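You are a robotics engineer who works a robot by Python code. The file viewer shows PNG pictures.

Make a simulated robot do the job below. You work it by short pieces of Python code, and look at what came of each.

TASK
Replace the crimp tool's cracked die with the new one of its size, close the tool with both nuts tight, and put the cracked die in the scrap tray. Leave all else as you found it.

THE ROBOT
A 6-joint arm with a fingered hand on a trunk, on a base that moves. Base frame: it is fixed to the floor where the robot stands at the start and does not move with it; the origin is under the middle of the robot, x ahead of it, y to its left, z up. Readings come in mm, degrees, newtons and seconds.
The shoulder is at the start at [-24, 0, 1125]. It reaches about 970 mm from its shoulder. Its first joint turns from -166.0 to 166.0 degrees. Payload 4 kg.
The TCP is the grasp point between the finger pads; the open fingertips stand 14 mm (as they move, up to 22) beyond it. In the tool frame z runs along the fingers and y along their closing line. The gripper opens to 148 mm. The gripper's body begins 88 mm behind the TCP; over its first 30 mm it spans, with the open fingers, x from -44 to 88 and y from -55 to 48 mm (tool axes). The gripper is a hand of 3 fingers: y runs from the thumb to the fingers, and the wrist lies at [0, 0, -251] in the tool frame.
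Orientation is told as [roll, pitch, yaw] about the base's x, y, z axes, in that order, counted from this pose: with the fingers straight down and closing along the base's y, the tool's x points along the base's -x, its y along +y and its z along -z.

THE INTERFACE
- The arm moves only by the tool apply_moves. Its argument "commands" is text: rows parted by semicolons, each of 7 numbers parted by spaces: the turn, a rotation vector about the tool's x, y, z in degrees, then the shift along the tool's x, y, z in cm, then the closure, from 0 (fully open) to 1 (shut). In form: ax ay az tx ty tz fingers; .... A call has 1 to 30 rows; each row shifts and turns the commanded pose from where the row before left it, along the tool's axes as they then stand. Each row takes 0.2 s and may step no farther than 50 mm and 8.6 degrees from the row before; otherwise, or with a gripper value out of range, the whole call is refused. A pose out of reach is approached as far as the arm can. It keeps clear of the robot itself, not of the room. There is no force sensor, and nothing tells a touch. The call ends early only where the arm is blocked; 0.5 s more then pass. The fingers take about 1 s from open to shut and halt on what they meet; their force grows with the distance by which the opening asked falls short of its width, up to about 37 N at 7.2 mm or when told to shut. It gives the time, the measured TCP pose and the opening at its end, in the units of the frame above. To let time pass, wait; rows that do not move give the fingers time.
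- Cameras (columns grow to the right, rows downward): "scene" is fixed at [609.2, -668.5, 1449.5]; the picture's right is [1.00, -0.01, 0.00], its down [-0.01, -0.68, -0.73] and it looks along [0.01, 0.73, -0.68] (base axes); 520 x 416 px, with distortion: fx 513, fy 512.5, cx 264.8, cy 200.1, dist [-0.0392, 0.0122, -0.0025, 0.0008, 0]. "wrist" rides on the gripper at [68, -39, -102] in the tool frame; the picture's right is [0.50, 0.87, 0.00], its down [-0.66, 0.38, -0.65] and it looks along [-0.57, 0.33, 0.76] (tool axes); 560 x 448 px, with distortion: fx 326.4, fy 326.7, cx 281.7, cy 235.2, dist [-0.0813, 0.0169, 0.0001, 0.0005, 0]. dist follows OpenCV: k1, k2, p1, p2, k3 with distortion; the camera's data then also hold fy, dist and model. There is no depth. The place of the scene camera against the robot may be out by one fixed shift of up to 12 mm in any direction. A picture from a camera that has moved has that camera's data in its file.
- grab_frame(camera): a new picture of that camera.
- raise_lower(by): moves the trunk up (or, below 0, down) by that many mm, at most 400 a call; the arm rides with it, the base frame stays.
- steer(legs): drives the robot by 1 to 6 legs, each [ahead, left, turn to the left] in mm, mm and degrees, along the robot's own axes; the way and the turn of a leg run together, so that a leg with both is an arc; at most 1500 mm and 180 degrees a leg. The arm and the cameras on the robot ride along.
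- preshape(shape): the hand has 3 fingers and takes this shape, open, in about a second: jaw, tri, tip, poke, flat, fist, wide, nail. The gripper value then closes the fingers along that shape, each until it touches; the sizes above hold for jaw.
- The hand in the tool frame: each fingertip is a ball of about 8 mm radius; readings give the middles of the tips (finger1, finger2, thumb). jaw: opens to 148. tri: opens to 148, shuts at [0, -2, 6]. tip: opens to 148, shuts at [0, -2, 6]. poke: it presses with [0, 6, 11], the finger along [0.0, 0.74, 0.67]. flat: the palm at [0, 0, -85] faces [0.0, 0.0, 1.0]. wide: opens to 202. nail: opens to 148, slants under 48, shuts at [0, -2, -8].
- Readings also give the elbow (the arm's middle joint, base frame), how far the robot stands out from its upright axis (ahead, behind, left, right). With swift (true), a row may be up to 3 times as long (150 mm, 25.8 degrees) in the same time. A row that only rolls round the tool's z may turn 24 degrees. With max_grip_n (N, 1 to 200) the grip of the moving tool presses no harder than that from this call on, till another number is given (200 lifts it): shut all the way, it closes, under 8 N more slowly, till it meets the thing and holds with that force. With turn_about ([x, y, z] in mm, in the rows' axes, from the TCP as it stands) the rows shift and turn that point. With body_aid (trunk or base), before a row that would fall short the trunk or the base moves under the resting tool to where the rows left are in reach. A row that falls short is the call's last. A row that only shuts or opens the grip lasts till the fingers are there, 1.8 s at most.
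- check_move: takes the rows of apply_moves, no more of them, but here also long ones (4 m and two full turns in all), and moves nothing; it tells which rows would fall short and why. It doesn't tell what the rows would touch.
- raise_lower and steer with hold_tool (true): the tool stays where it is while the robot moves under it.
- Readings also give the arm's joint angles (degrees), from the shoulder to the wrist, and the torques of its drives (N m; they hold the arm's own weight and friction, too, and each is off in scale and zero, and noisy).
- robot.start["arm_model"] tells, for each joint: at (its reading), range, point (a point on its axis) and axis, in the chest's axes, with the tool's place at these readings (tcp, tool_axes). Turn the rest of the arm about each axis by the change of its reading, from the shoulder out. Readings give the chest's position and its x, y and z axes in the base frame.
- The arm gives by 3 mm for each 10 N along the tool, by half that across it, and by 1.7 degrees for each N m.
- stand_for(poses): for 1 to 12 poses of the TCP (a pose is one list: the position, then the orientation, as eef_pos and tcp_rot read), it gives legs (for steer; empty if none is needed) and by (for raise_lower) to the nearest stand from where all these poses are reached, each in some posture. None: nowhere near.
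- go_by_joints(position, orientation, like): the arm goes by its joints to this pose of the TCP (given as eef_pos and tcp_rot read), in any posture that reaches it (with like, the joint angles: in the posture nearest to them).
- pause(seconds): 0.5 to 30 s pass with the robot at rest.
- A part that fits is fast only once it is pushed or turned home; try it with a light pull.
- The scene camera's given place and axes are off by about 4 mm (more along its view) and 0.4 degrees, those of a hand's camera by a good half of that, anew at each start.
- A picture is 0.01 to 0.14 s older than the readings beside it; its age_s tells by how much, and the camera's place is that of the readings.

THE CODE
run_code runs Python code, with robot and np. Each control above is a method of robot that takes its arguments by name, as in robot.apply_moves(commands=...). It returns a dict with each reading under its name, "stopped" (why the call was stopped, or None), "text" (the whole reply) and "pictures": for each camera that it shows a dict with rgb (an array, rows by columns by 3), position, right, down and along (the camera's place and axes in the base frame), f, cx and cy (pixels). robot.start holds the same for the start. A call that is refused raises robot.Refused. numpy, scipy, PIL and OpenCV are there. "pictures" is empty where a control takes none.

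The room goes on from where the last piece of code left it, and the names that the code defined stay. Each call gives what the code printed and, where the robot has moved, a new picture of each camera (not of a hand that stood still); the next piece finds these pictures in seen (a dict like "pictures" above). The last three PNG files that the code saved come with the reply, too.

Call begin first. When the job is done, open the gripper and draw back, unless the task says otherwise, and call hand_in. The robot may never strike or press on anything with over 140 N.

Request:
begin()

```text
The code runs in /workdir/runs/start0.
time: 0.0
eef_pos: [328.7, -109.4, 975.4]
tcp_rot: [0.0, 0.0, 0.0]
width: 148.2
shape: jaw
fingertips: [[70.9, 41.2, 5.5], [-70.9, 41.1, 5.6], [0.3, -82.0, 5.7]]
joint angles: [18.0, 7.2, 0.0, 128.5, 3.9, 37.1, -111.0]
joint torques: [0.34, -11.06, -0.03, -5.16, -0.05, -0.03, -0.08]
elbow: [103.2, -25.6, 1476.7]
trunk travel left (down, up): [-275.0, 42.0]
robot x, y, heading: [1.9, -0.3, -0.1]
stands out: [411.0, 278.0, 346.0, 260.0]
chest position: [-54.6, 0.7, 1130.0]
chest axes: [[0.9912, 0.0, -0.1322], [0.0, 1.0, 0.0], [0.1322, 0.0, 0.9912]]
at 0 s; pictures: scene, wrist
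```

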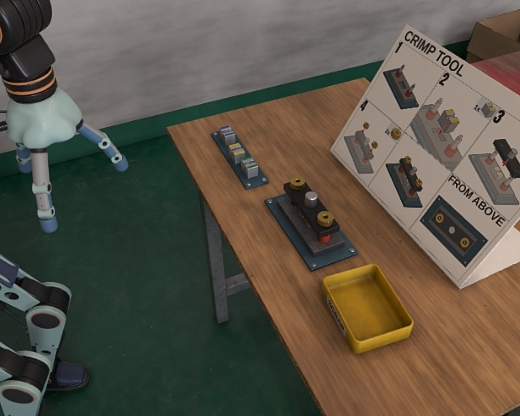

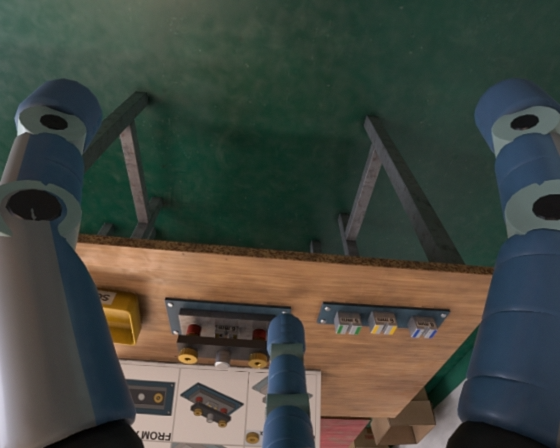

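```python
import cv2, json
from PIL import Image
print(robot.start.keys())
for k,v in robot.start.items():
    if k not in ('pictures','text'): print(k, v)
for c,p in robot.start['pictures'].items():
    print(c, {k:v for k,v in p.items() if k!='rgb'})
def up(rgb, box=None, s=3, name='a.png'):
    im=Image.fromarray(rgb)
    if box: im=im.crop(box)
    im=im.resize((int(im.width*s),int(im.height*s)),Image.LANCZOS)
    im.save(name)
P=robot.start['pictures']
up(P['scene']['rgb'],(320,10,520,300),5,'a.png')
up(P['scene']['rgb'],(180,100,440,370),4,'b.png')
up(P['wrist']['rgb'],(80,250,480,448),3,'c.png')
```

```text
dict_keys(['stopped', 'text', 'time', 'eef_pos', 'tcp_rot', 'width', 'shape', 'fingertips', 'joint angles', 'joint torques', 'elbow', 'trunk travel left (down, up)', 'robot x, y, heading', 'stands out', 'chest position', 'chest axes', 'pictures', 'arm_model'])
stopped None
time 0.0
eef_pos [328.7, -109.4, 975.4]
tcp_rot [0.0, 0.0, 0.0]
width 148.2
shape jaw
fingertips [[70.9, 41.2, 5.5], [-70.9, 41.1, 5.6], [0.3, -82.0, 5.7]]
joint angles [18.0, 7.2, 0.0, 128.5, 3.9, 37.1, -111.0]
joint torques [0.34, -11.06, -0.03, -5.16, -0.05, -0.03, -0.08]
elbow [103.2, -25.6, 1476.7]
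trunk travel left (down, up) [-275.0, 42.0]
robot x, y, heading [1.9, -0.3, -0.1]
stands out [411.0, 278.0, 346.0, 260.0]
chest position [-54.6, 0.7, 1130.0]
chest axes [[0.9912, 0.0, -0.1322], [0.0, 1.0, 0.0], [0.1322, 0.0, 0.9912]]
arm_model {'at': [18.02, 7.2, 0.0, 128.49, 3.88, 37.14, -110.97], 'range': [[-164.0, 164.0], [-84.0, 118.0], [0.0, 0.0], [2.0, 147.0], [-164.0, 164.0], [-115.0, 115.0], [-172.0, 172.0]], 'point': [[30.0, 0.0, -167.5], [30.0, 0.0, 0.0], [43.4, -4.4, 111.4], [110.5, -26.2, 366.7], [209.8, -58.5, 314.1], [365.9, -109.3, 145.9], [375.2, -109.3, 76.5]], 'axis': [[0.0, 0.0, -1.0], [0.3093, 0.9509, 0.0], [0.0, 0.0, 0.0], [0.3093, 0.9509, 0.0], [0.6642, -0.2161, -0.7156], [0.3547, 0.9338, 0.0473], [0.1322, 0.0, -0.9912]], 'slides': [False, False, False, False, False, False, False], 'tcp': [399.1, -109.3, -102.6], 'tool_axes': [[-0.9912, 0.0, -0.1322], [0.0, 1.0, 0.0], [0.1322, 0.0, -0.9912]]}
scene {'position': array([ 609.2, -668.5, 1449.5]), 'right': array([ 0.9999, -0.0117,  0.    ]), 'down': array([-0.008 , -0.6845, -0.7289]), 'along': array([ 0.0086,  0.7289, -0.6846]), 'f': 513.0, 'cx': 264.8, 'cy': 200.1, 'fy': 512.5, 'dist': array([-0.0392,  0.0122, -0.0025,  0.0008,  0.    ]), 'model': 'radial', 'age_s': 0.11}
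wrist {'position': array([ 259. , -148.9, 1077.6]), 'right': array([-0.5  ,  0.866,  0.   ]), 'down': array([0.6553, 0.3784, 0.6537]), 'along': array([ 0.5661,  0.3268, -0.7567]), 'f': 326.4, 'cx': 281.7, 'cy': 235.2, 'fy': 326.7, 'dist': array([-0.0813,  0.0169,  0.0001,  0.0005,  0.    ]), 'model': 'radial', 'age_s': 0.135}
at 0 s; pictures: a.png, b.png, c.png
```

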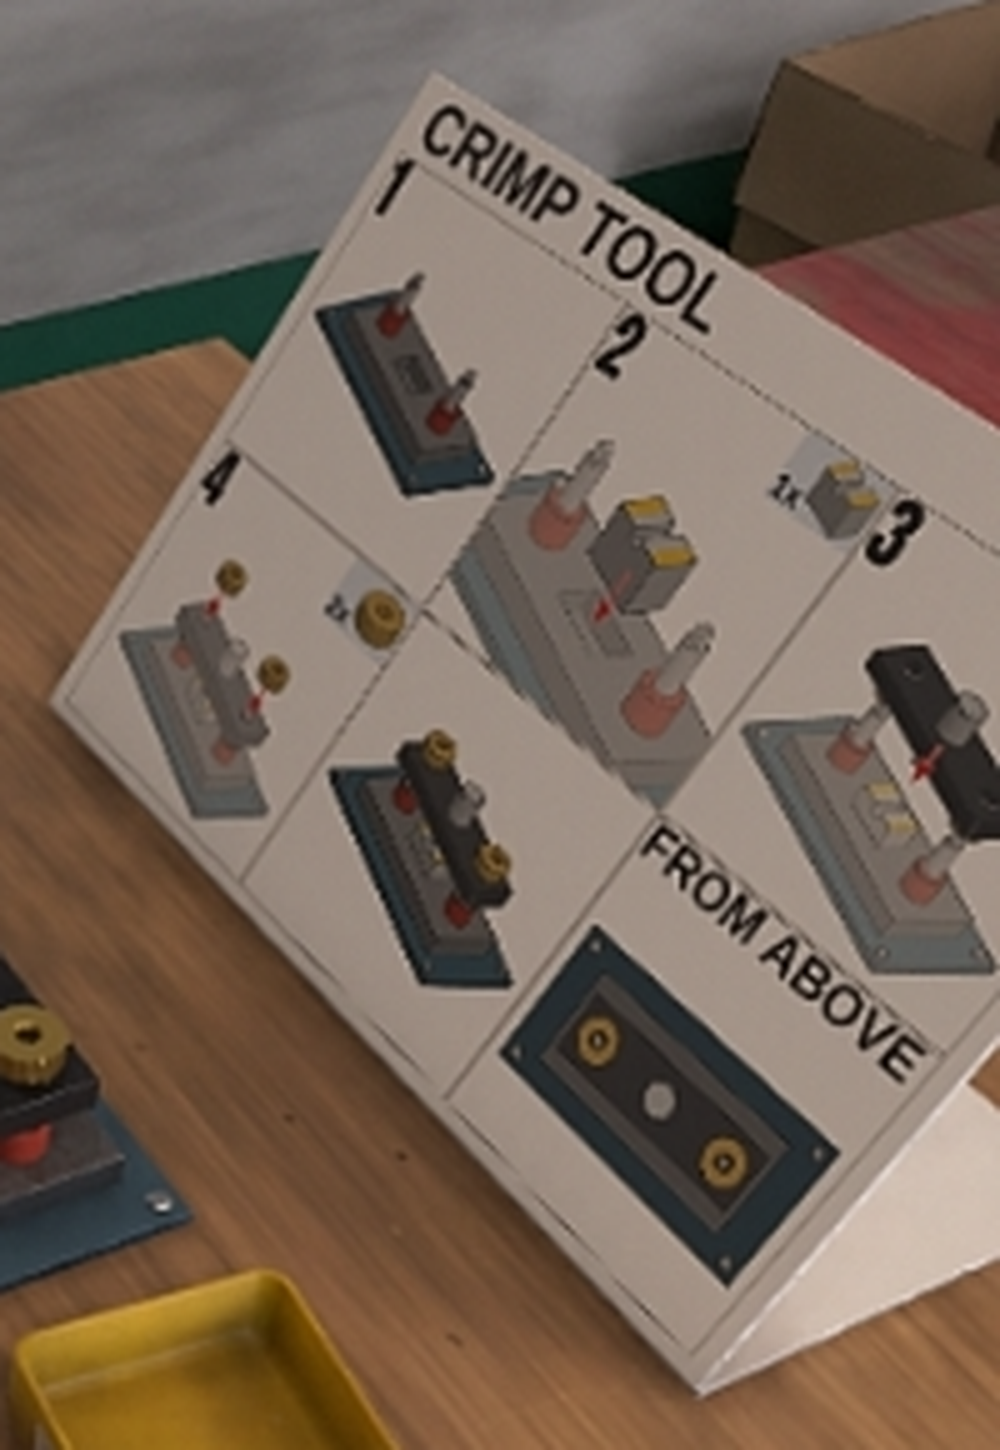

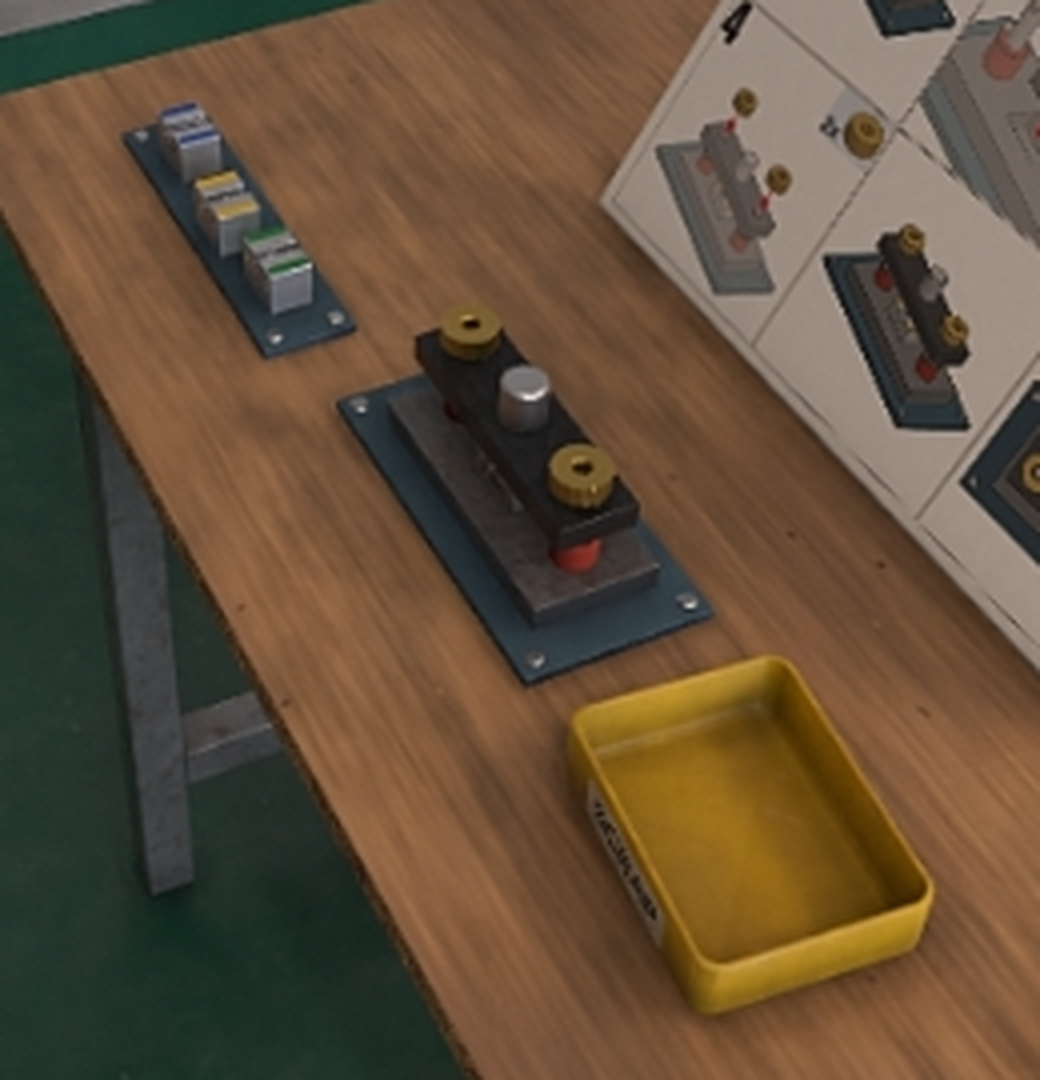

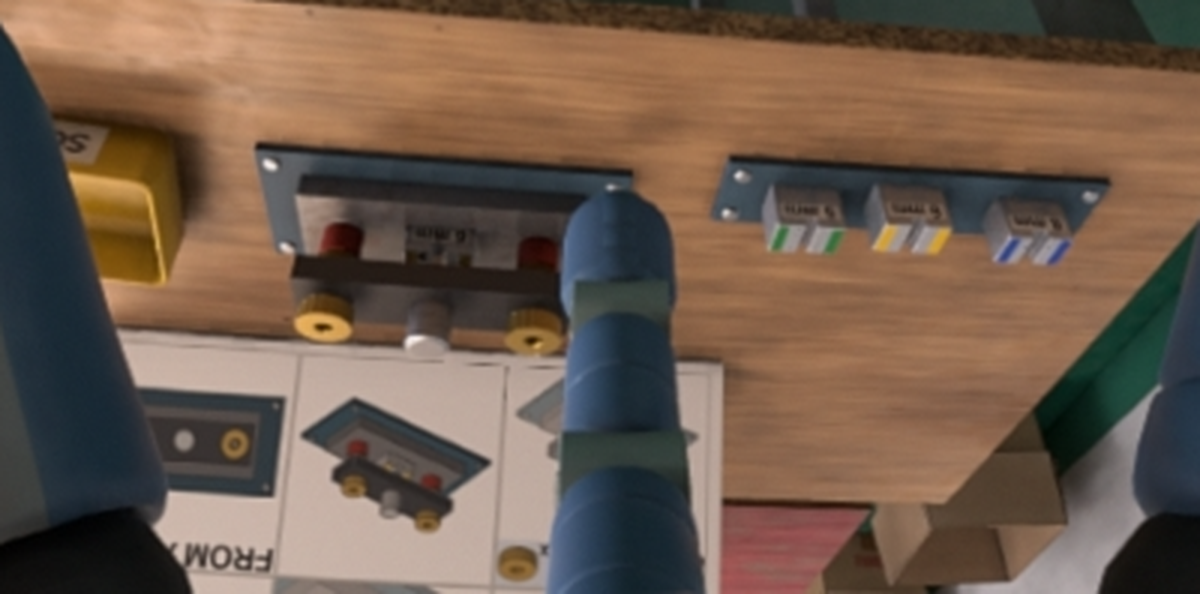

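```python
from scipy.spatial.transform import Rotation as Rot
def K_of(p): return np.array([[p['f'],0,p['cx']],[0,p.get('fy',p['f']),p['cy']],[0,0,1.]])
def Rc(p): return np.array([p['right'],p['down'],p['along']],float)
def ray(p,uv):
    n=cv2.undistortPointsIter(np.array([[uv]],float),K_of(p),np.array(p['dist'],float),None,None,(3,100,1e-9))[0,0]
    d=Rc(p).T@np.array([n[0],n[1],1.]); return np.array(p['position'],float), d/np.linalg.norm(d)
def proj(p,X):
    X=np.atleast_2d(np.array(X,float)); c=(Rc(p)@(X-np.array(p['position'])).T).T
    uv,_=cv2.projectPoints(c,np.zeros(3),np.zeros(3),K_of(p),np.array(p['dist'],float)); return uv[:,0,:]
def onz(p,uv,z):
    o,d=ray(p,uv); return o+d*(z-o[2])/d[2]
def tri(obs):
    A=np.zeros((3,3));b=np.zeros(3);rs=[]
    for p,uv in obs:
        o,d=ray(p,uv);M=np.eye(3)-np.outer(d,d);A+=M;b+=M@o;rs.append((o,M))
    X=np.linalg.solve(A,b); return X,[round(float(np.linalg.norm(M@(X-o))),1) for o,M in rs]
np.set_printoptions(precision=1,suppress=True)
S0=P['scene'];W0=P['wrist']
def sb(x,y): return (180+(x+.5)/4-.5,100+(y+.5)/4-.5)
def wc(x,y): return (80+(x+.5)/3-.5,250+(y+.5)/3-.5)
pts={'nutR':((582,466),(324,326)),'nutL':((470,323),(535,339)),'knob':((524,381),(426,345)),
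'screw FR':((536,659),(270,163)),'screw BR':((688,600),(287,246)),'rack FR':((275,338),(741,176)),'rack BR':((336,318),(729,213)),'rack FL':((141,134),(1090,196)),
'plate FR':((527,682),(256,148))}
for k,(a,b) in pts.items(): print(k,*tri([(S0,sb(*a)),(W0,wc(*b))]))
```

```text
nutR [720.5 -47.1 832.4] [3.9, 3.9]
nutL [677.9  48.9 831.5] [4.7, 4.7]
knob [698.7  -0.3 839.2] [4.1, 4.1]
screw FR [701.5 -97.7 764.2] [3.4, 3.4]
screw BR [771.2 -66.3 765.6] [3.2, 3.2]
rack FR [585.9 118.  763.3] [5.6, 5.6]
rack BR [616.9 132.2 763.5] [5.1, 5.1]
rack FL [506.4 293.1 765.3] [6.0, 6.0]
plate FR [ 697.2 -107.5  761. ] [3.7, 3.7]
at 0 s; pictures: none, as the robot has not moved
```

```python
for uv in [(167,127),(325,415),(245,270),(365,78)]: print('edge',onz(S0,uv,758))
for uv in [(222,322),(88,378),(60,390)]: print('floor',onz(S0,uv,0))
for uv in [(370,118),(143,95)]: print('floor w',onz(W0,uv,0))
for uv in [(85,243),(300,258),(480,274)]: print('edge w',onz(W0,uv,758))
for uv in [(331,152),(461,289)]: print('board',onz(S0,uv,758))
for uv in [(323,279),(375,264),(413,322),(357,343)]: print('tray',onz(S0,uv,798))
up(S0['rgb'],(0,200,260,416),4,'a.png')
for yaw in (0,24,90,-90,180):
    print(yaw, robot.stand_for(poses=[[699,0,830,0,0,yaw],[560,200,780,0,0,yaw],[790,-190,850,0,0,yaw],[699,0,930,0,0,yaw]]))
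```

```text
edge [393.3 318.7 758. ]
edge [ 695.1 -363.9  758. ]
edge [ 581.7 -107.8  758. ]
edge [888.3 536.3 758. ]
floor [479.1 287.4   0. ]
floor [80.9 89.8  0. ]
floor [ 5.7 51.1  0. ]
floor w [464.5 313.3   0. ]
floor w [ 769.4 -375.5    0. ]
edge w [ 644.2 -236.   758. ]
edge w [521.4  31.7 758. ]
edge w [416.4 283.3 758. ]
board [764.5 219.8 758. ]
board [ 943.  -153.8  758. ]
tray [ 708.1 -160.2  798. ]
tray [ 796.4 -130.5  798. ]
tray [ 834.5 -242.8  798. ]
tray [ 746.2 -276.7  798. ]
0 {'stopped': None, 'text': 'legs: [[300.0, 0.0, 0.0]]\nby: 0.0', 'legs': [[300.0, 0.0, 0.0]], 'by': 0.0, 'pictures': {}}
24 {'stopped': None, 'text': 'legs: [[300.0, 0.0, 0.0]]\nby: 0.0', 'legs': [[300.0, 0.0, 0.0]], 'by': 0.0, 'pictures': {}}
90 {'stopped': None, 'text': 'legs: [[300.0, -75.0, 0.0]]\nby: 0.0', 'legs': [[300.0, -75.0, 0.0]], 'by': 0.0, 'pictures': {}}
-90 {'stopped': None, 'text': 'legs: [[300.0, 0.0, 0.0]]\nby: 0.0', 'legs': [[300.0, 0.0, 0.0]], 'by': 0.0, 'pictures': {}}
180 {'stopped': None, 'text': 'legs: [[300.0, 0.0, 0.0]]\nby: 0.0', 'legs': [[300.0, 0.0, 0.0]], 'by': 0.0, 'pictures': {}}
at 0 s; pictures: scene, wrist, a.png
```

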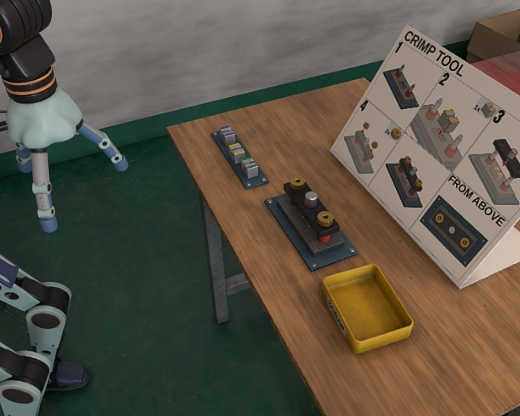

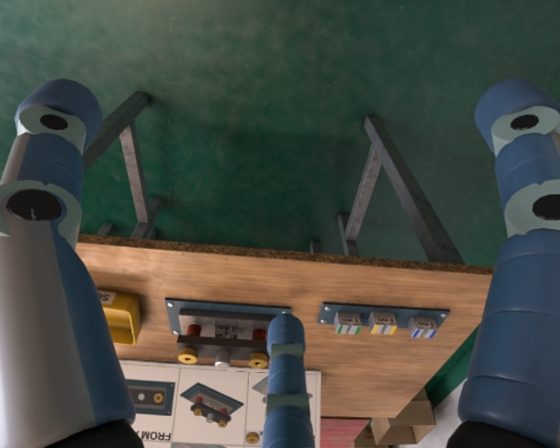

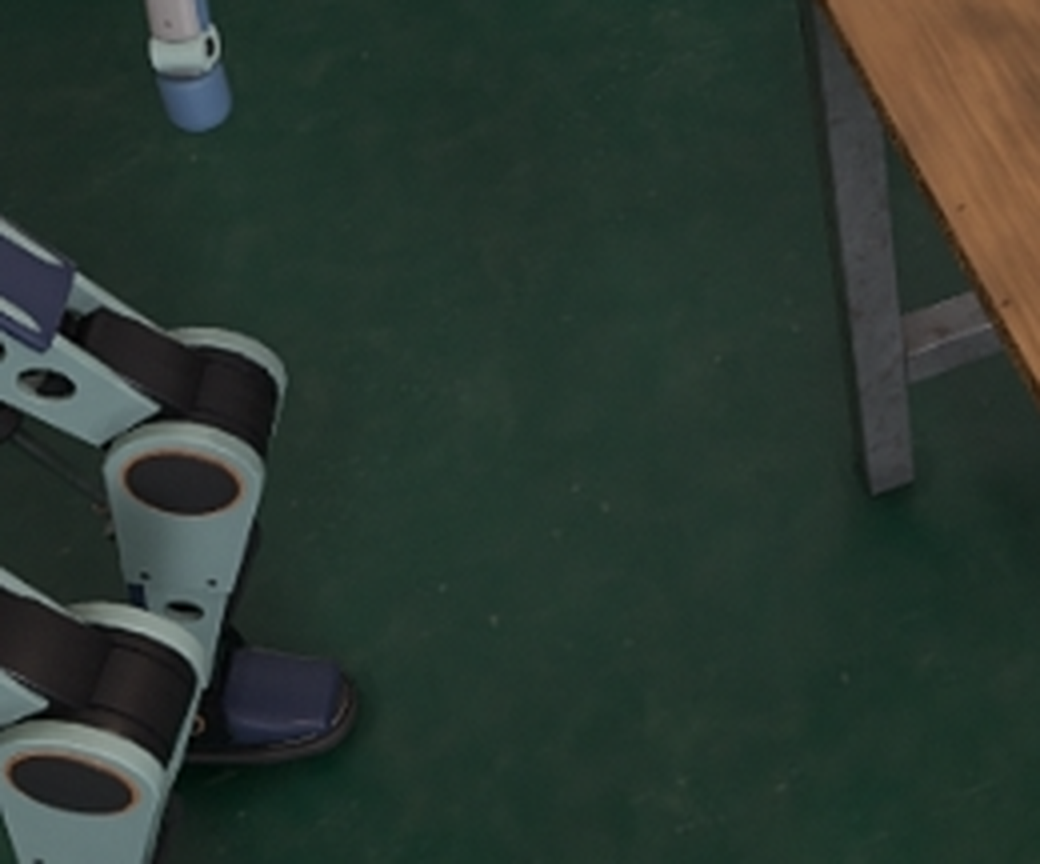

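```python
def show(r,keys=('stopped','time','eef_pos','tcp_rot','width','fingertips','joint angles','joint torques')):
    print({k:r.get(k) for k in keys})
r=robot.steer(legs=[[0,0,24],[175,-250,0]])
print(r['text'])
```

```text
time: 4.3
eef_pos: [610.4, -126.7, 974.9]
tcp_rot: [-0.1, 0.0, 23.7]
width: 148.2
shape: jaw
fingertips: [[70.9, 41.2, 5.5], [-70.9, 41.1, 5.6], [0.3, -82.0, 5.7]]
joint angles: [18.0, 7.2, 0.0, 128.5, 3.9, 37.1, -111.0]
joint torques: [0.24, -10.88, -0.02, -5.1, 0.0, -0.07, -0.08]
elbow: [373.3, -138.9, 1475.1]
trunk travel left (down, up): [-275.0, 42.0]
robot x, y, heading: [265.5, -157.3, 23.6]
stands out: [411.0, 278.0, 346.0, 260.0]
chest position: [216.9, -177.9, 1130.0]
chest axes: [[0.9078, 0.398, -0.1325], [-0.4015, 0.9159, 0.0003], [0.1215, 0.0529, 0.9912]]
at 4 s; pictures: scene, wrist
```

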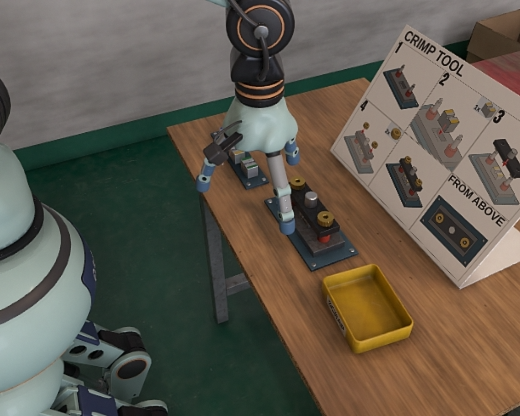

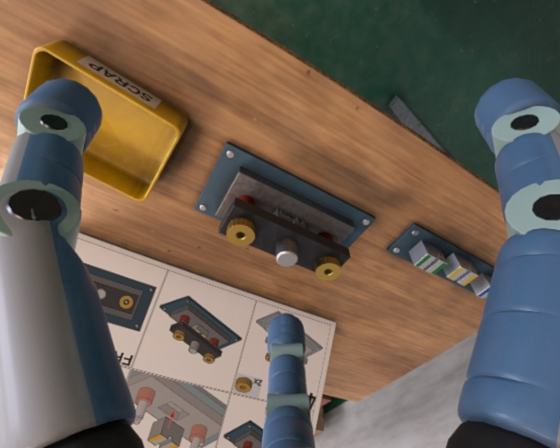

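```python
R0=np.diag([-1.,1,-1])
def Rof(rpy): return Rot.from_euler('xyz',rpy,degrees=True).as_matrix()@R0
def rpyof(R): return Rot.from_matrix(R@R0.T).as_euler('xyz',degrees=True)
last=r; G=0.0
def pose(): return np.array(last['eef_pos'],float),Rof(last['tcp_rot'])
def fmt(rows): return '; '.join(' '.join('%.4f'%x for x in row) for row in rows)
def send(rows,**kw):
    global last,G
    for i in range(0,len(rows),30):
        last=robot.apply_moves(commands=fmt(rows[i:i+30]),**kw); G=rows[min(i+29,len(rows)-1)][6]
        if last['stopped']: print('STOPPED',last['stopped']); break
    return last
def plan(p0,Ra,p1,Rb,g,step=30,astep=8):
    rv=Rot.from_matrix(Ra.T@Rb).as_rotvec(); d=np.array(p1,float)-p0
    n=int(max(1,np.ceil(np.linalg.norm(d)/step),np.ceil(np.degrees(np.linalg.norm(rv))/astep)))
    rows=[];R=Ra
    for i in range(n):
        t=R.T@d/n/10
        rows.append([*np.degrees(rv/n),*t,g]); R=R@Rot.from_rotvec(rv/n).as_matrix()
    return rows
def goto(p,rpy=None,g=None,step=30,astep=8,**kw):
    p0,Ra=pose(); Rb=Ra if rpy is None else (Rof(rpy) if np.ndim(rpy)==1 else rpy)
    return send(plan(p0,Ra,p,Rb,G if g is None else g,step,astep),**kw)
def st():
    print('t',last['time'],'pos',last['eef_pos'],'rot',last['tcp_rot'],'w',last['width'],'J',last['joint angles'],'T',last['joint torques'],'tips',last['fingertips'],last['stopped'])
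def snap(c='wrist'):
    return robot.grab_frame(camera=c)['pictures'][c]
views={}
views['w1']=seen['wrist']
TH=np.radians(23.85); U=np.array([np.cos(TH),np.sin(TH),0]); V=np.array([-np.sin(TH),np.cos(TH),0]); Z=np.array([0,0,1.])
C=np.array([699,0,0.])
goto(C-U*55+Z*890,[0,0,-6]); st()
views['w2']=snap(); up(views['w2']['rgb'],None,2,'a.png')
```

```text
t 5.8 pos [648.5, -21.9, 889.2] rot [0.0, 0.3, -6.2] w 148.2 J [4.0, 24.2, 0.0, 119.0, 1.5, 29.5, -65.5] T [0.42, -15.21, -0.08, -4.55, 0.01, -0.09, -0.07] tips [[70.9, 41.2, 5.5], [-70.9, 41.1, 5.6], [0.3, -82.0, 5.7]] None
at 6 s; pictures: scene, wrist, a.png
```

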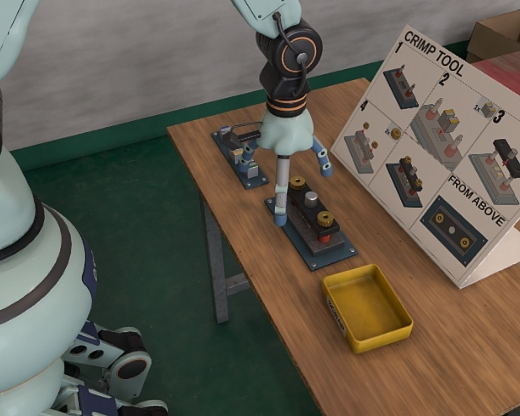

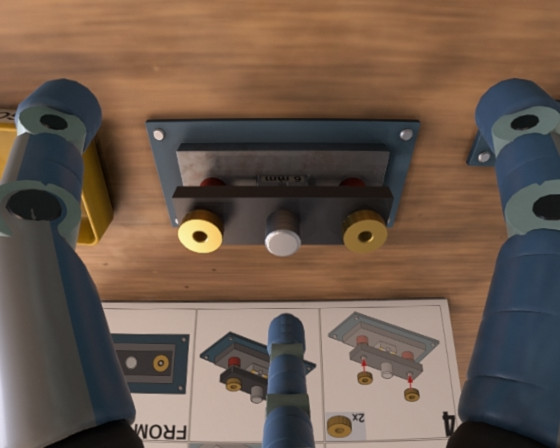

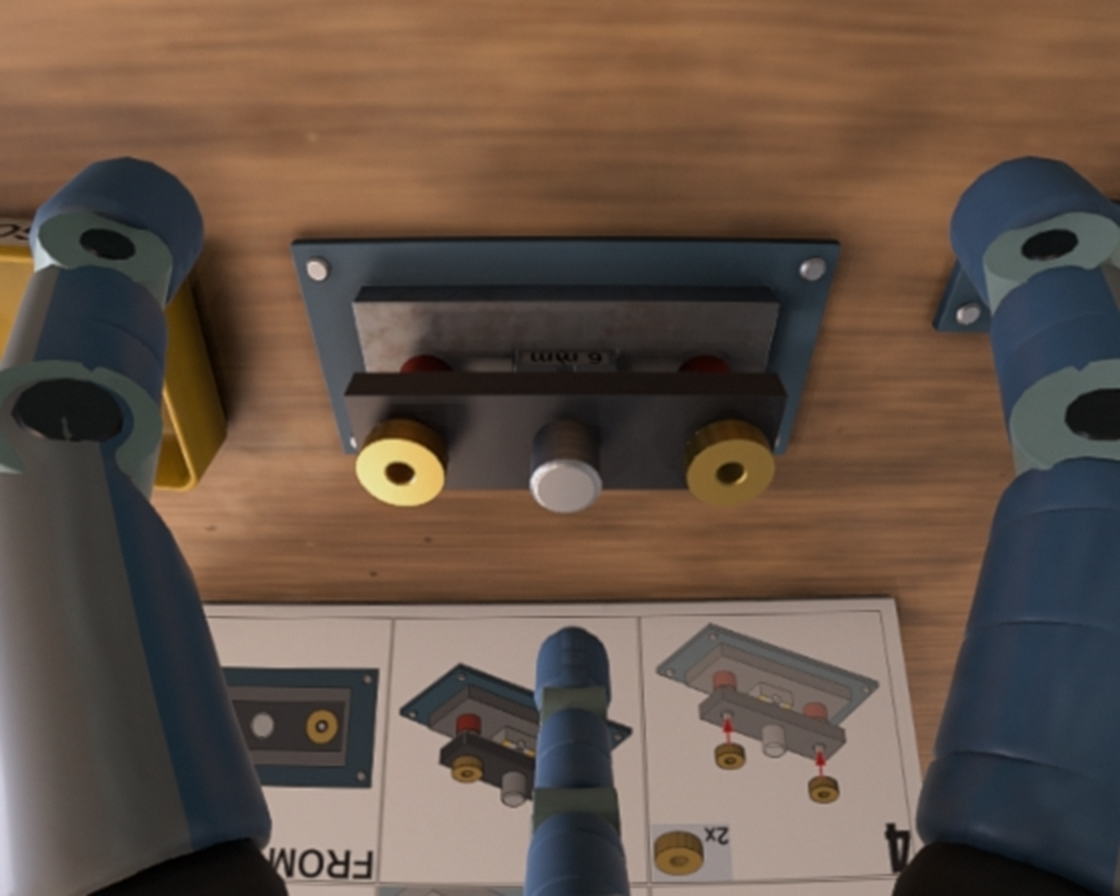

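```python
def tilt(yaw,axis,deg): return Rot.from_rotvec(np.array(axis)*np.radians(deg)).as_matrix()@Rof([0,0,yaw])
goto(C+U*60+Z*1010,tilt(-6,V,-35)); st()
views['board']=snap(); up(views['board']['rgb'][::-1,::-1].copy(),None,2.5,'a.png')
goto(C-U*110+V*240+Z*900,[0,0,-6]); st()
goto(C-U*110+V*240+Z*810,[0,0,-6]); st()
views['rack']=snap(); up(views['rack']['rgb'][::-1,::-1].copy(),(100,100,460,380),3.5,'b.png')
```

```text
t 7.5 pos [753.3, 23.4, 1014.2] rot [19.1, -30.1, -10.9] w 148.2 J [4.3, 11.5, 0.0, 122.9, 45.1, 4.1, -108.7] T [-0.44, -13.64, 0.17, -5.56, 0.01, -0.55, -0.11] tips [[70.9, 41.2, 5.5], [-70.9, 41.1, 5.6], [0.3, -82.0, 5.7]] None
t 10.2 pos [500.0, 176.4, 898.0] rot [0.2, -0.3, -6.0] w 148.2 J [-30.0, 24.0, 0.0, 119.4, -7.8, 29.9, -23.8] T [-0.59, -15.57, -0.16, -4.38, 0.02, -0.1, -0.06] tips [[70.9, 41.2, 5.5], [-70.9, 41.1, 5.6], [0.3, -82.0, 5.7]] None
t 11.3 pos [501.4, 176.2, 808.6] rot [0.1, 0.3, -6.1] w 148.2 J [-28.8, 36.3, 0.0, 118.3, -10.2, 19.2, -22.1] T [-1.62, -17.53, 0.14, -3.24, -0.06, -0.09, -0.06] tips [[70.9, 41.2, 5.5], [-70.9, 41.1, 5.6], [0.3, -82.0, 5.7]] None
at 11 s; pictures: scene, wrist, a.png, b.png
```

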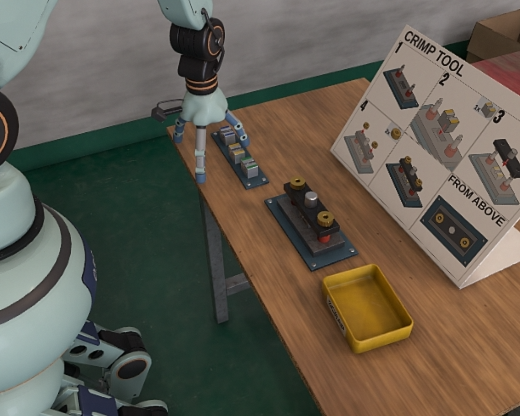

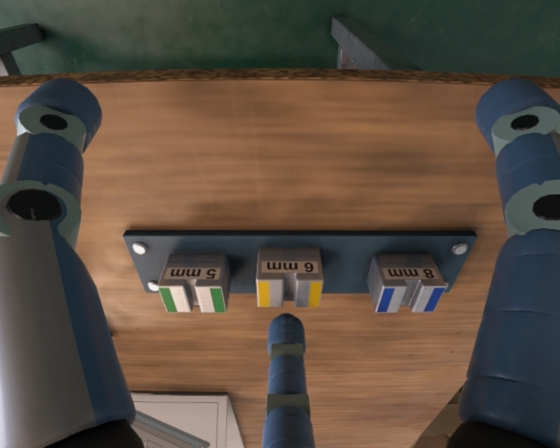

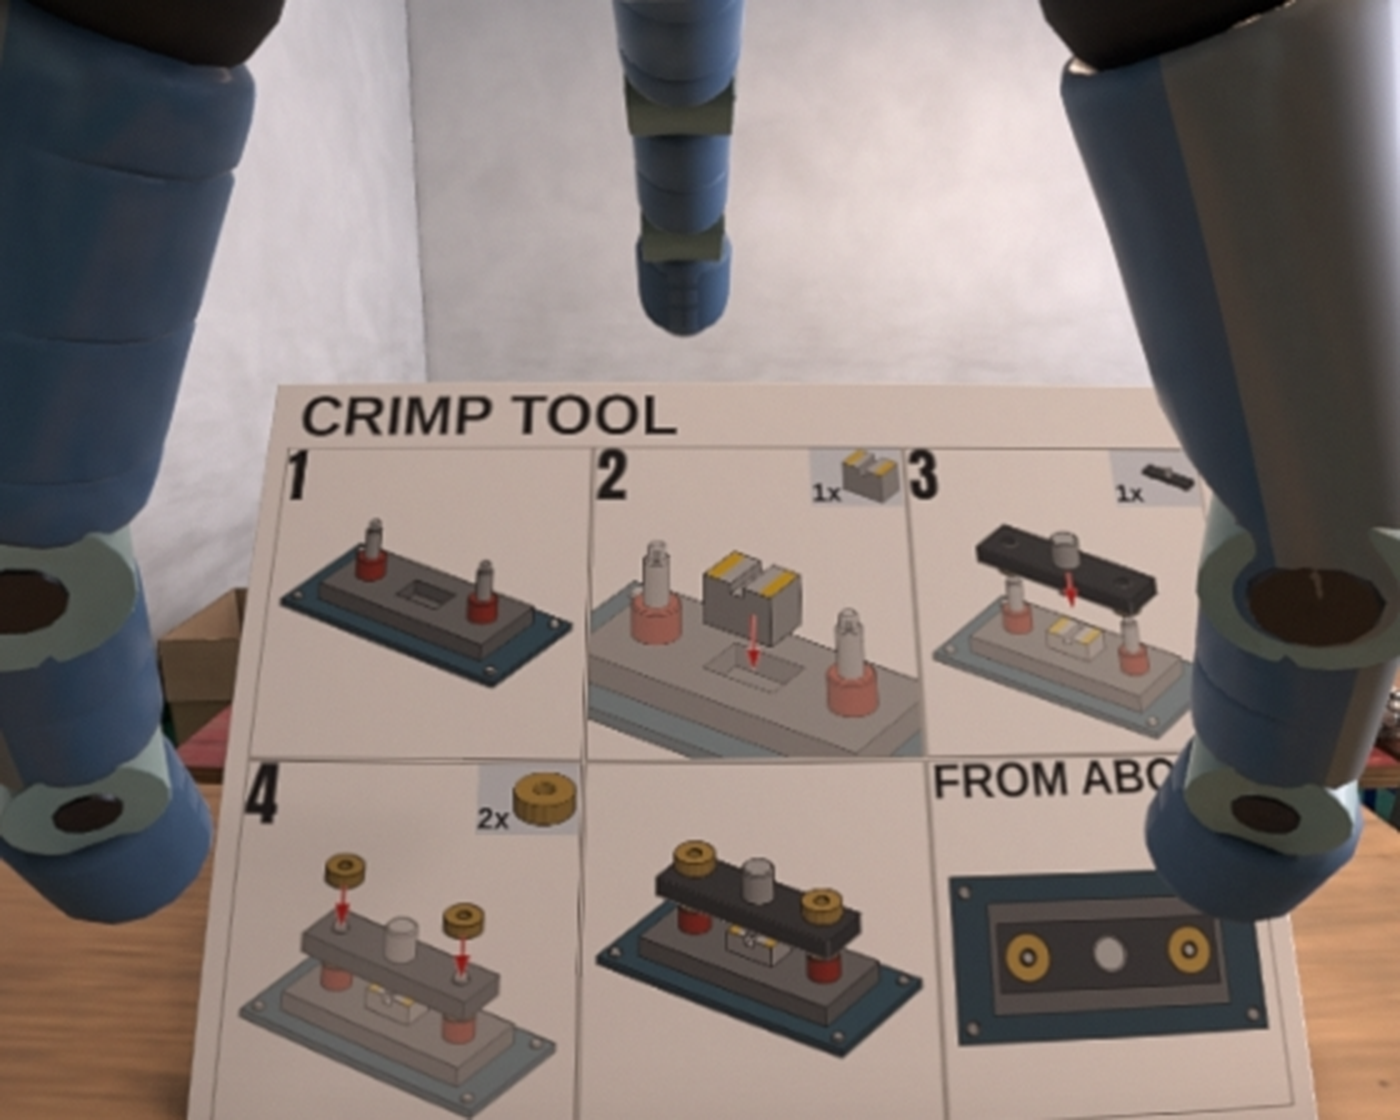

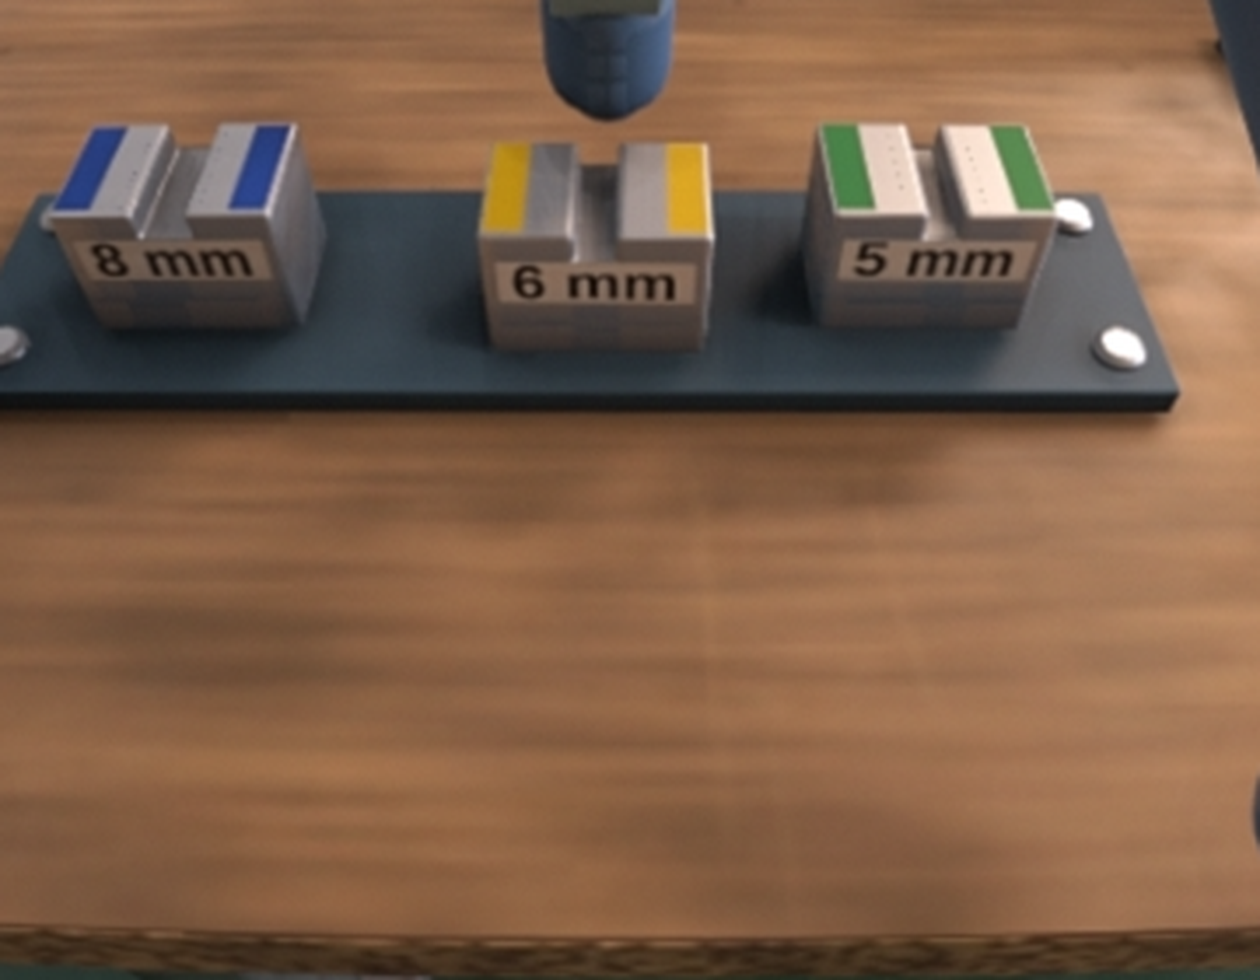

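```python
def rec(name):
    global last
    rr=robot.grab_frame(camera='wrist'); p=dict(rr['pictures']['wrist']); 
    p['tcp']=np.array(rr.get('eef_pos',last['eef_pos']),float); p['R']=Rof(rr.get('tcp_rot',last['tcp_rot'])); views[name]=p; return p
p=rec('rack')
print(p['R'].T@(p['position']-p['tcp']), (p['R'].T@Rc(p).T).T.round(4).tolist())
goto(C-U*110+V*240+Z*900,[0,0,-6])
goto(C+Z*900,[0,0,-6])
ims=[]
for i,yaw in enumerate([84,39,-6,-51,-96,-141,-186,-231]):
    goto(C+Z*880,[0,0,yaw]); goto(C+Z*880,[0,0,yaw]); st()
    p=rec('c%d'%i); ims.append(p['rgb'])
    print(p['R'].T@(p['position']-p['tcp']))
Image.fromarray(np.vstack([np.hstack(ims[:2]),np.hstack(ims[2:4])])).save('a.png')
Image.fromarray(np.vstack([np.hstack(ims[4:6]),np.hstack(ims[6:])])).save('b.png')
```

```text
[  68.5  -40.3 -101.2] [[0.5016, 0.8651, 0.0009], [-0.6553, 0.3807, -0.6525], [-0.5648, 0.3265, 0.7578]]
t 18.0 pos [699.4, 0.6, 880.1] rot [-0.1, -0.1, 84.1] w 148.2 J [3.5, 30.4, 0.0, 108.1, 0.7, 33.8, -154.3] T [-0.17, -17.25, -0.02, -5.18, -0.1, -0.11, -0.04] tips [[70.9, 41.2, 5.5], [-70.9, 41.1, 5.6], [0.3, -82.0, 5.7]] None
[  67.8  -38.  -104.1]
t 20.2 pos [697.6, -0.4, 880.2] rot [-0.3, -0.2, 39.1] w 148.2 J [3.5, 30.4, 0.0, 108.4, 0.5, 33.3, -109.2] T [-0.25, -17.79, 0.04, -4.67, -0.11, -0.12, -0.07] tips [[70.9, 41.2, 5.5], [-70.9, 41.1, 5.6], [0.3, -82.0, 5.7]] None
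[  67.8  -39.2 -102.1]
t 22.2 pos [698.5, -0.0, 880.6] rot [-0.1, -0.1, -6.2] w 148.2 J [3.5, 30.4, 0.0, 108.1, 0.7, 34.0, -64.2] T [-0.12, -17.33, -0.14, -4.86, -0.08, 0.03, -0.12] tips [[70.9, 41.2, 5.5], [-70.9, 41.1, 5.6], [0.3, -82.0, 5.7]] None
[  67.8  -38.9 -104. ]
t 24.2 pos [698.7, -0.5, 880.7] rot [0.1, 0.3, -51.2] w 148.2 J [3.8, 30.6, 0.0, 108.0, 1.5, 33.8, -20.1] T [0.14, -17.16, 0.1, -4.53, 0.04, -0.07, -0.1] tips [[70.9, 41.2, 5.5], [-70.9, 41.1, 5.6], [0.3, -82.0, 5.7]] None
[  67.9  -38.6 -101.3]
t 26.4 pos [699.3, -2.4, 879.6] rot [0.0, 0.0, -95.8] w 148.2 J [3.7, 30.6, 0.0, 107.9, 0.8, 34.0, 25.1] T [0.44, -17.87, -0.13, -4.56, 0.07, -0.08, -0.09] tips [[70.9, 41.2, 5.5], [-70.9, 41.1, 5.6], [0.3, -82.0, 5.7]] None
[  69.4  -38.9 -102.4]
t 28.4 pos [697.8, 1.9, 879.4] rot [-0.4, -0.2, -141.0] w 148.2 J [3.5, 30.6, 0.0, 107.9, 1.5, 34.1, 70.1] T [0.32, -17.14, 0.15, -5.17, 0.07, 0.04, -0.07] tips [[70.9, 41.2, 5.5], [-70.9, 41.1, 5.6], [0.3, -82.0, 5.7]] None
[  68.   -40.5 -102.6]
t 30.7 pos [697.1, 1.2, 879.6] rot [-0.2, 0.1, 174.2] w 148.2 J [3.5, 30.5, 0.0, 108.1, 1.0, 33.6, 115.2] T [-0.07, -17.03, -0.04, -5.06, -0.07, -0.01, -0.09] tips [[70.9, 41.2, 5.5], [-70.9, 41.1, 5.6], [0.3, -82.0, 5.7]] None
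[  70.1  -40.1 -102.9]
t 32.8 pos [699.9, 2.1, 879.2] rot [0.2, -0.2, 128.9] w 148.2 J [3.5, 30.9, 0.0, 107.6, 1.2, 34.3, 160.2] T [-0.05, -17.32, 0.02, -5.21, 0.03, -0.15, -0.09] tips [[70.9, 41.2, 5.5], [-70.9, 41.1, 5.6], [0.3, -82.0, 5.7]] None
[  68.3  -38.6 -101.7]
at 33 s; pictures: scene, wrist, a.png, b.png
```

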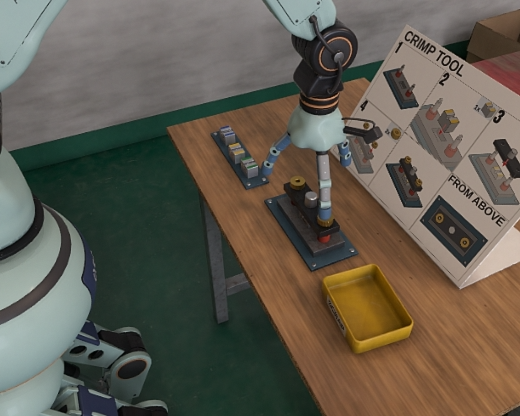

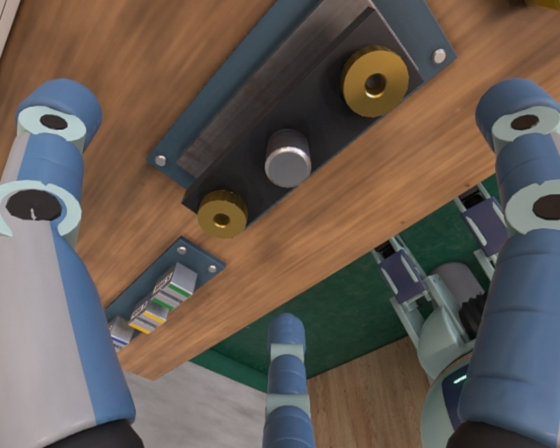

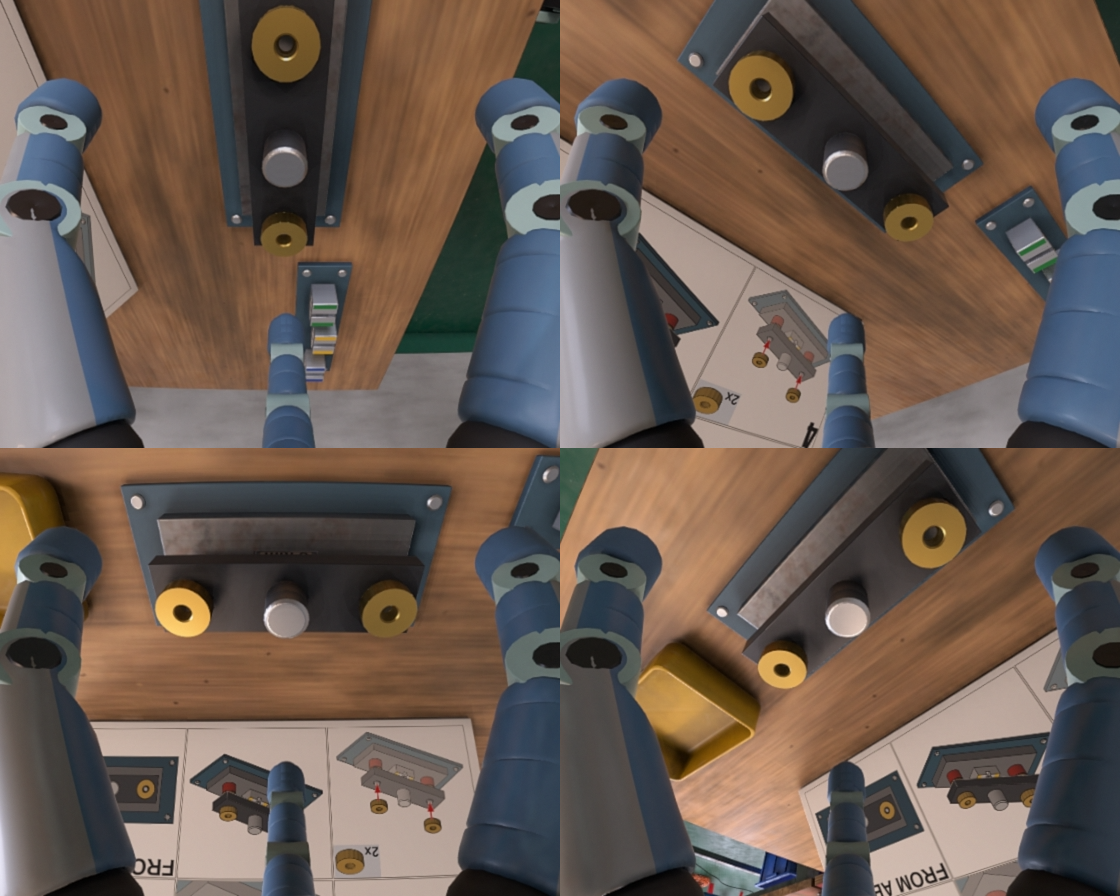

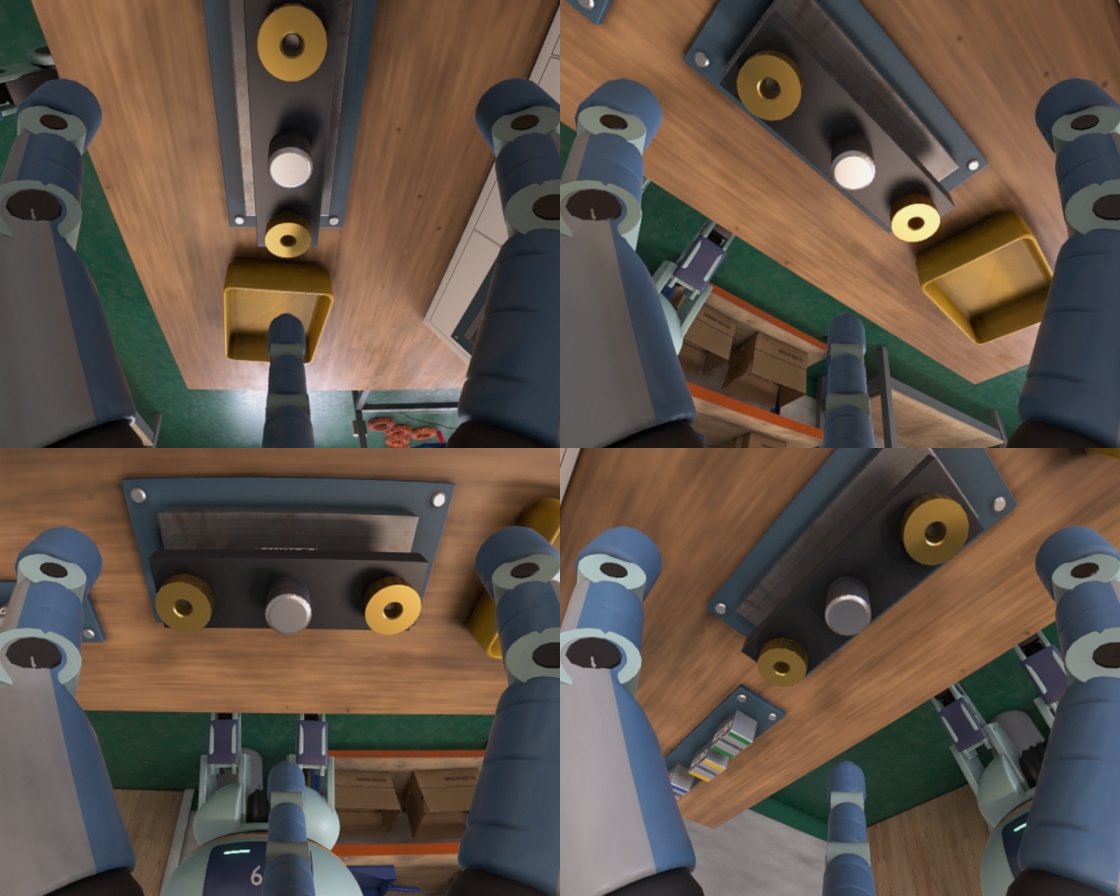

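```python
from scipy.ndimage import map_coordinates, gaussian_filter
from scipy.optimize import least_squares
def rect(p,X,half=20,res=0.2,ax=None):
    # top view, picture right = -V (robot's right), up = +U
    a,b=ax if ax is not None else (-V,-U)
    hx,hy=(half,half) if np.isscalar(half) else half
    gx=np.arange(-hx,hx+1e-6,res); gy=np.arange(-hy,hy+1e-6,res); A,B=np.meshgrid(gx,gy)
    Q=np.array(X,float)+A[...,None]*a+B[...,None]*b
    uv=proj(p,Q.reshape(-1,3)).reshape(*A.shape,2).astype(np.float32)
    return cv2.remap(p['rgb'],uv[...,0],uv[...,1],cv2.INTER_CUBIC)
def circfit(p,X,r,win=2.0,iters=3,freer=True,angs=None):
    X=np.array(X,float); img=p['rgb'].astype(float)
    an=np.radians(np.arange(0,360,5) if angs is None else angs)
    for it in range(iters):
        rr=r+np.arange(-win,win+1e-6,0.05)
        D=np.stack([np.cos(an),np.sin(an),0*an],1)
        Q=X+D[:,None,:]*rr[None,:,None]
        uv=proj(p,Q.reshape(-1,3))
        val=np.stack([map_coordinates(img[...,c],[uv[:,1],uv[:,0]],order=3,mode='nearest').reshape(len(an),-1) for c in range(3)],-1)
        g=np.linalg.norm(gaussian_filter(val,(0,3,0),order=(0,1,0),mode='nearest'),axis=-1)
        k=g.argmax(1); e=rr[k]; w=np.sqrt(g.max(1)); w=w/np.median(w)*((k>0)&(k<len(rr)-1))
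        w=np.minimum(w,1.3)
        E=X[:2]+D[:,:2]*e[:,None]
        f=lambda q:(np.linalg.norm(E-q[:2],axis=1)-(q[2] if freer else r))*w
        s=least_squares(f,[*X[:2],r],loss='cauchy',f_scale=0.15)
        X[:2]=s.x[:2]; 
        if freer: r=s.x[2]
        win=max(0.8,win*0.6)
    return X,r,float(np.median(np.abs(s.fun)))
# manual seeds
seed={'c0':dict(nR=(286,44),nL=(284,239),k=(285,167)),'c1':dict(nR=(200,89),nL=(348,222),k=(285,172)),
'c2':dict(nR=(183,164),nL=(388,165),k=(286,171)),'c3':dict(nR=(222,220),nL=(374,88),k=(287,170)),
'c4':dict(nR=(288,240),nL=(292,44),k=(291,168)),'c5':dict(nR=(355,222),nL=(209,88),k=(293,171)),
'c6':dict(nR=(392,160),nL=(183,159),k=(288,166)),'c7':dict(nR=(375,84),nL=(222,218),k=(288,167)),
'w2':dict(nR=(200,236),nL=(365,236),k=(282,242))}
for f in ('nR','nL','k'):
    print(f,*tri([(views[v],seed[v][f]) for v in seed]))
```

```text
nR [721.2 -46.8 835.1] [3.2, 2.5, 1.9, 1.6, 3.0, 1.1, 2.5, 2.8, 1.3]
nL [678.6  48.9 835.5] [2.8, 2.6, 2.2, 2.2, 2.7, 1.7, 2.2, 3.2, 1.7]
k [699.9   1.  842.3] [3.0, 3.0, 2.4, 1.5, 3.4, 1.7, 2.4, 3.0, 1.6]
at 33 s; pictures: none, as the robot has not moved
```

```python
obs=[];tiles=[]
for v in seed:
    row=[]
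    for f,z,rad in (('nR',835.3,14.5),('nL',835.3,14.5),('k',842.3,9.5)):
        p=views[v]; X=onz(p,seed[v][f],z)
        X2,r2,e=circfit(p,X,rad,win=1.8)
        t=rect(p,X2,20,0.25); cv2.circle(t,(80,80),int(round(r2*4)),(255,0,0),1); row.append(t)
        print(v,f,X2,round(r2,2),round(e,2))
        obs.append((v,f,proj(p,X2)[0]))
    tiles.append(np.vstack(row))
Image.fromarray(np.hstack(tiles)).save('a.png')
```

```text
c0 nR [718.1 -47.3 835.3] 14.07 0.05
c0 nL [675.7  49.4 835.3] 14.06 0.11
c0 k [697.1   0.6 842.3] 11.13 0.05
c1 nR [718.6 -45.9 835.3] 13.96 0.04
c1 nL [675.8  50.2 835.3] 13.98 0.05
c1 k [697.    3.1 842.3] 9.83 0.19
c2 nR [721.9 -45.1 835.3] 14.14 0.04
c2 nL [678.9  52.4 835.3] 14.16 0.05
c2 k [699.8   3.5 842.3] 11.11 0.07
c3 nR [722.2 -45.7 835.3] 13.89 0.05
c3 nL [680.5  50.4 835.3] 13.93 0.05
c3 k [701.8   1.5 842.3] 9.71 0.17
c4 nR [724.3 -47.5 835.3] 14.03 0.06
c4 nL [681.3  48.7 835.3] 13.97 0.04
c4 k [703.3  -0.  842.3] 9.69 0.09
c5 nR [722.2 -47.8 835.3] 13.97 0.05
c5 nL [679.9  48.2 835.3] 13.95 0.05
c5 k [702.   -0.2 842.3] 9.74 0.19
c6 nR [722.2 -49.3 835.3] 14.06 0.05
c6 nL [680.1  47.7 835.3] 14.02 0.06
c6 k [701.5  -0.5 842.3] 11.09 0.05
c7 nR [719.8 -49.6 835.3] 13.96 0.05
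c7 nL [677.6  46.5 835.3] 13.9 0.08
c7 k [699.2  -1.7 842.3] 11.03 0.06
w2 nR [720.5 -45.9 835.3] 14.04 0.05
w2 nL [678.1  50.5 835.3] 13.95 0.05
w2 k [698.5   1.9 842.3] 11.04 0.08
at 33 s; pictures: a.png
```

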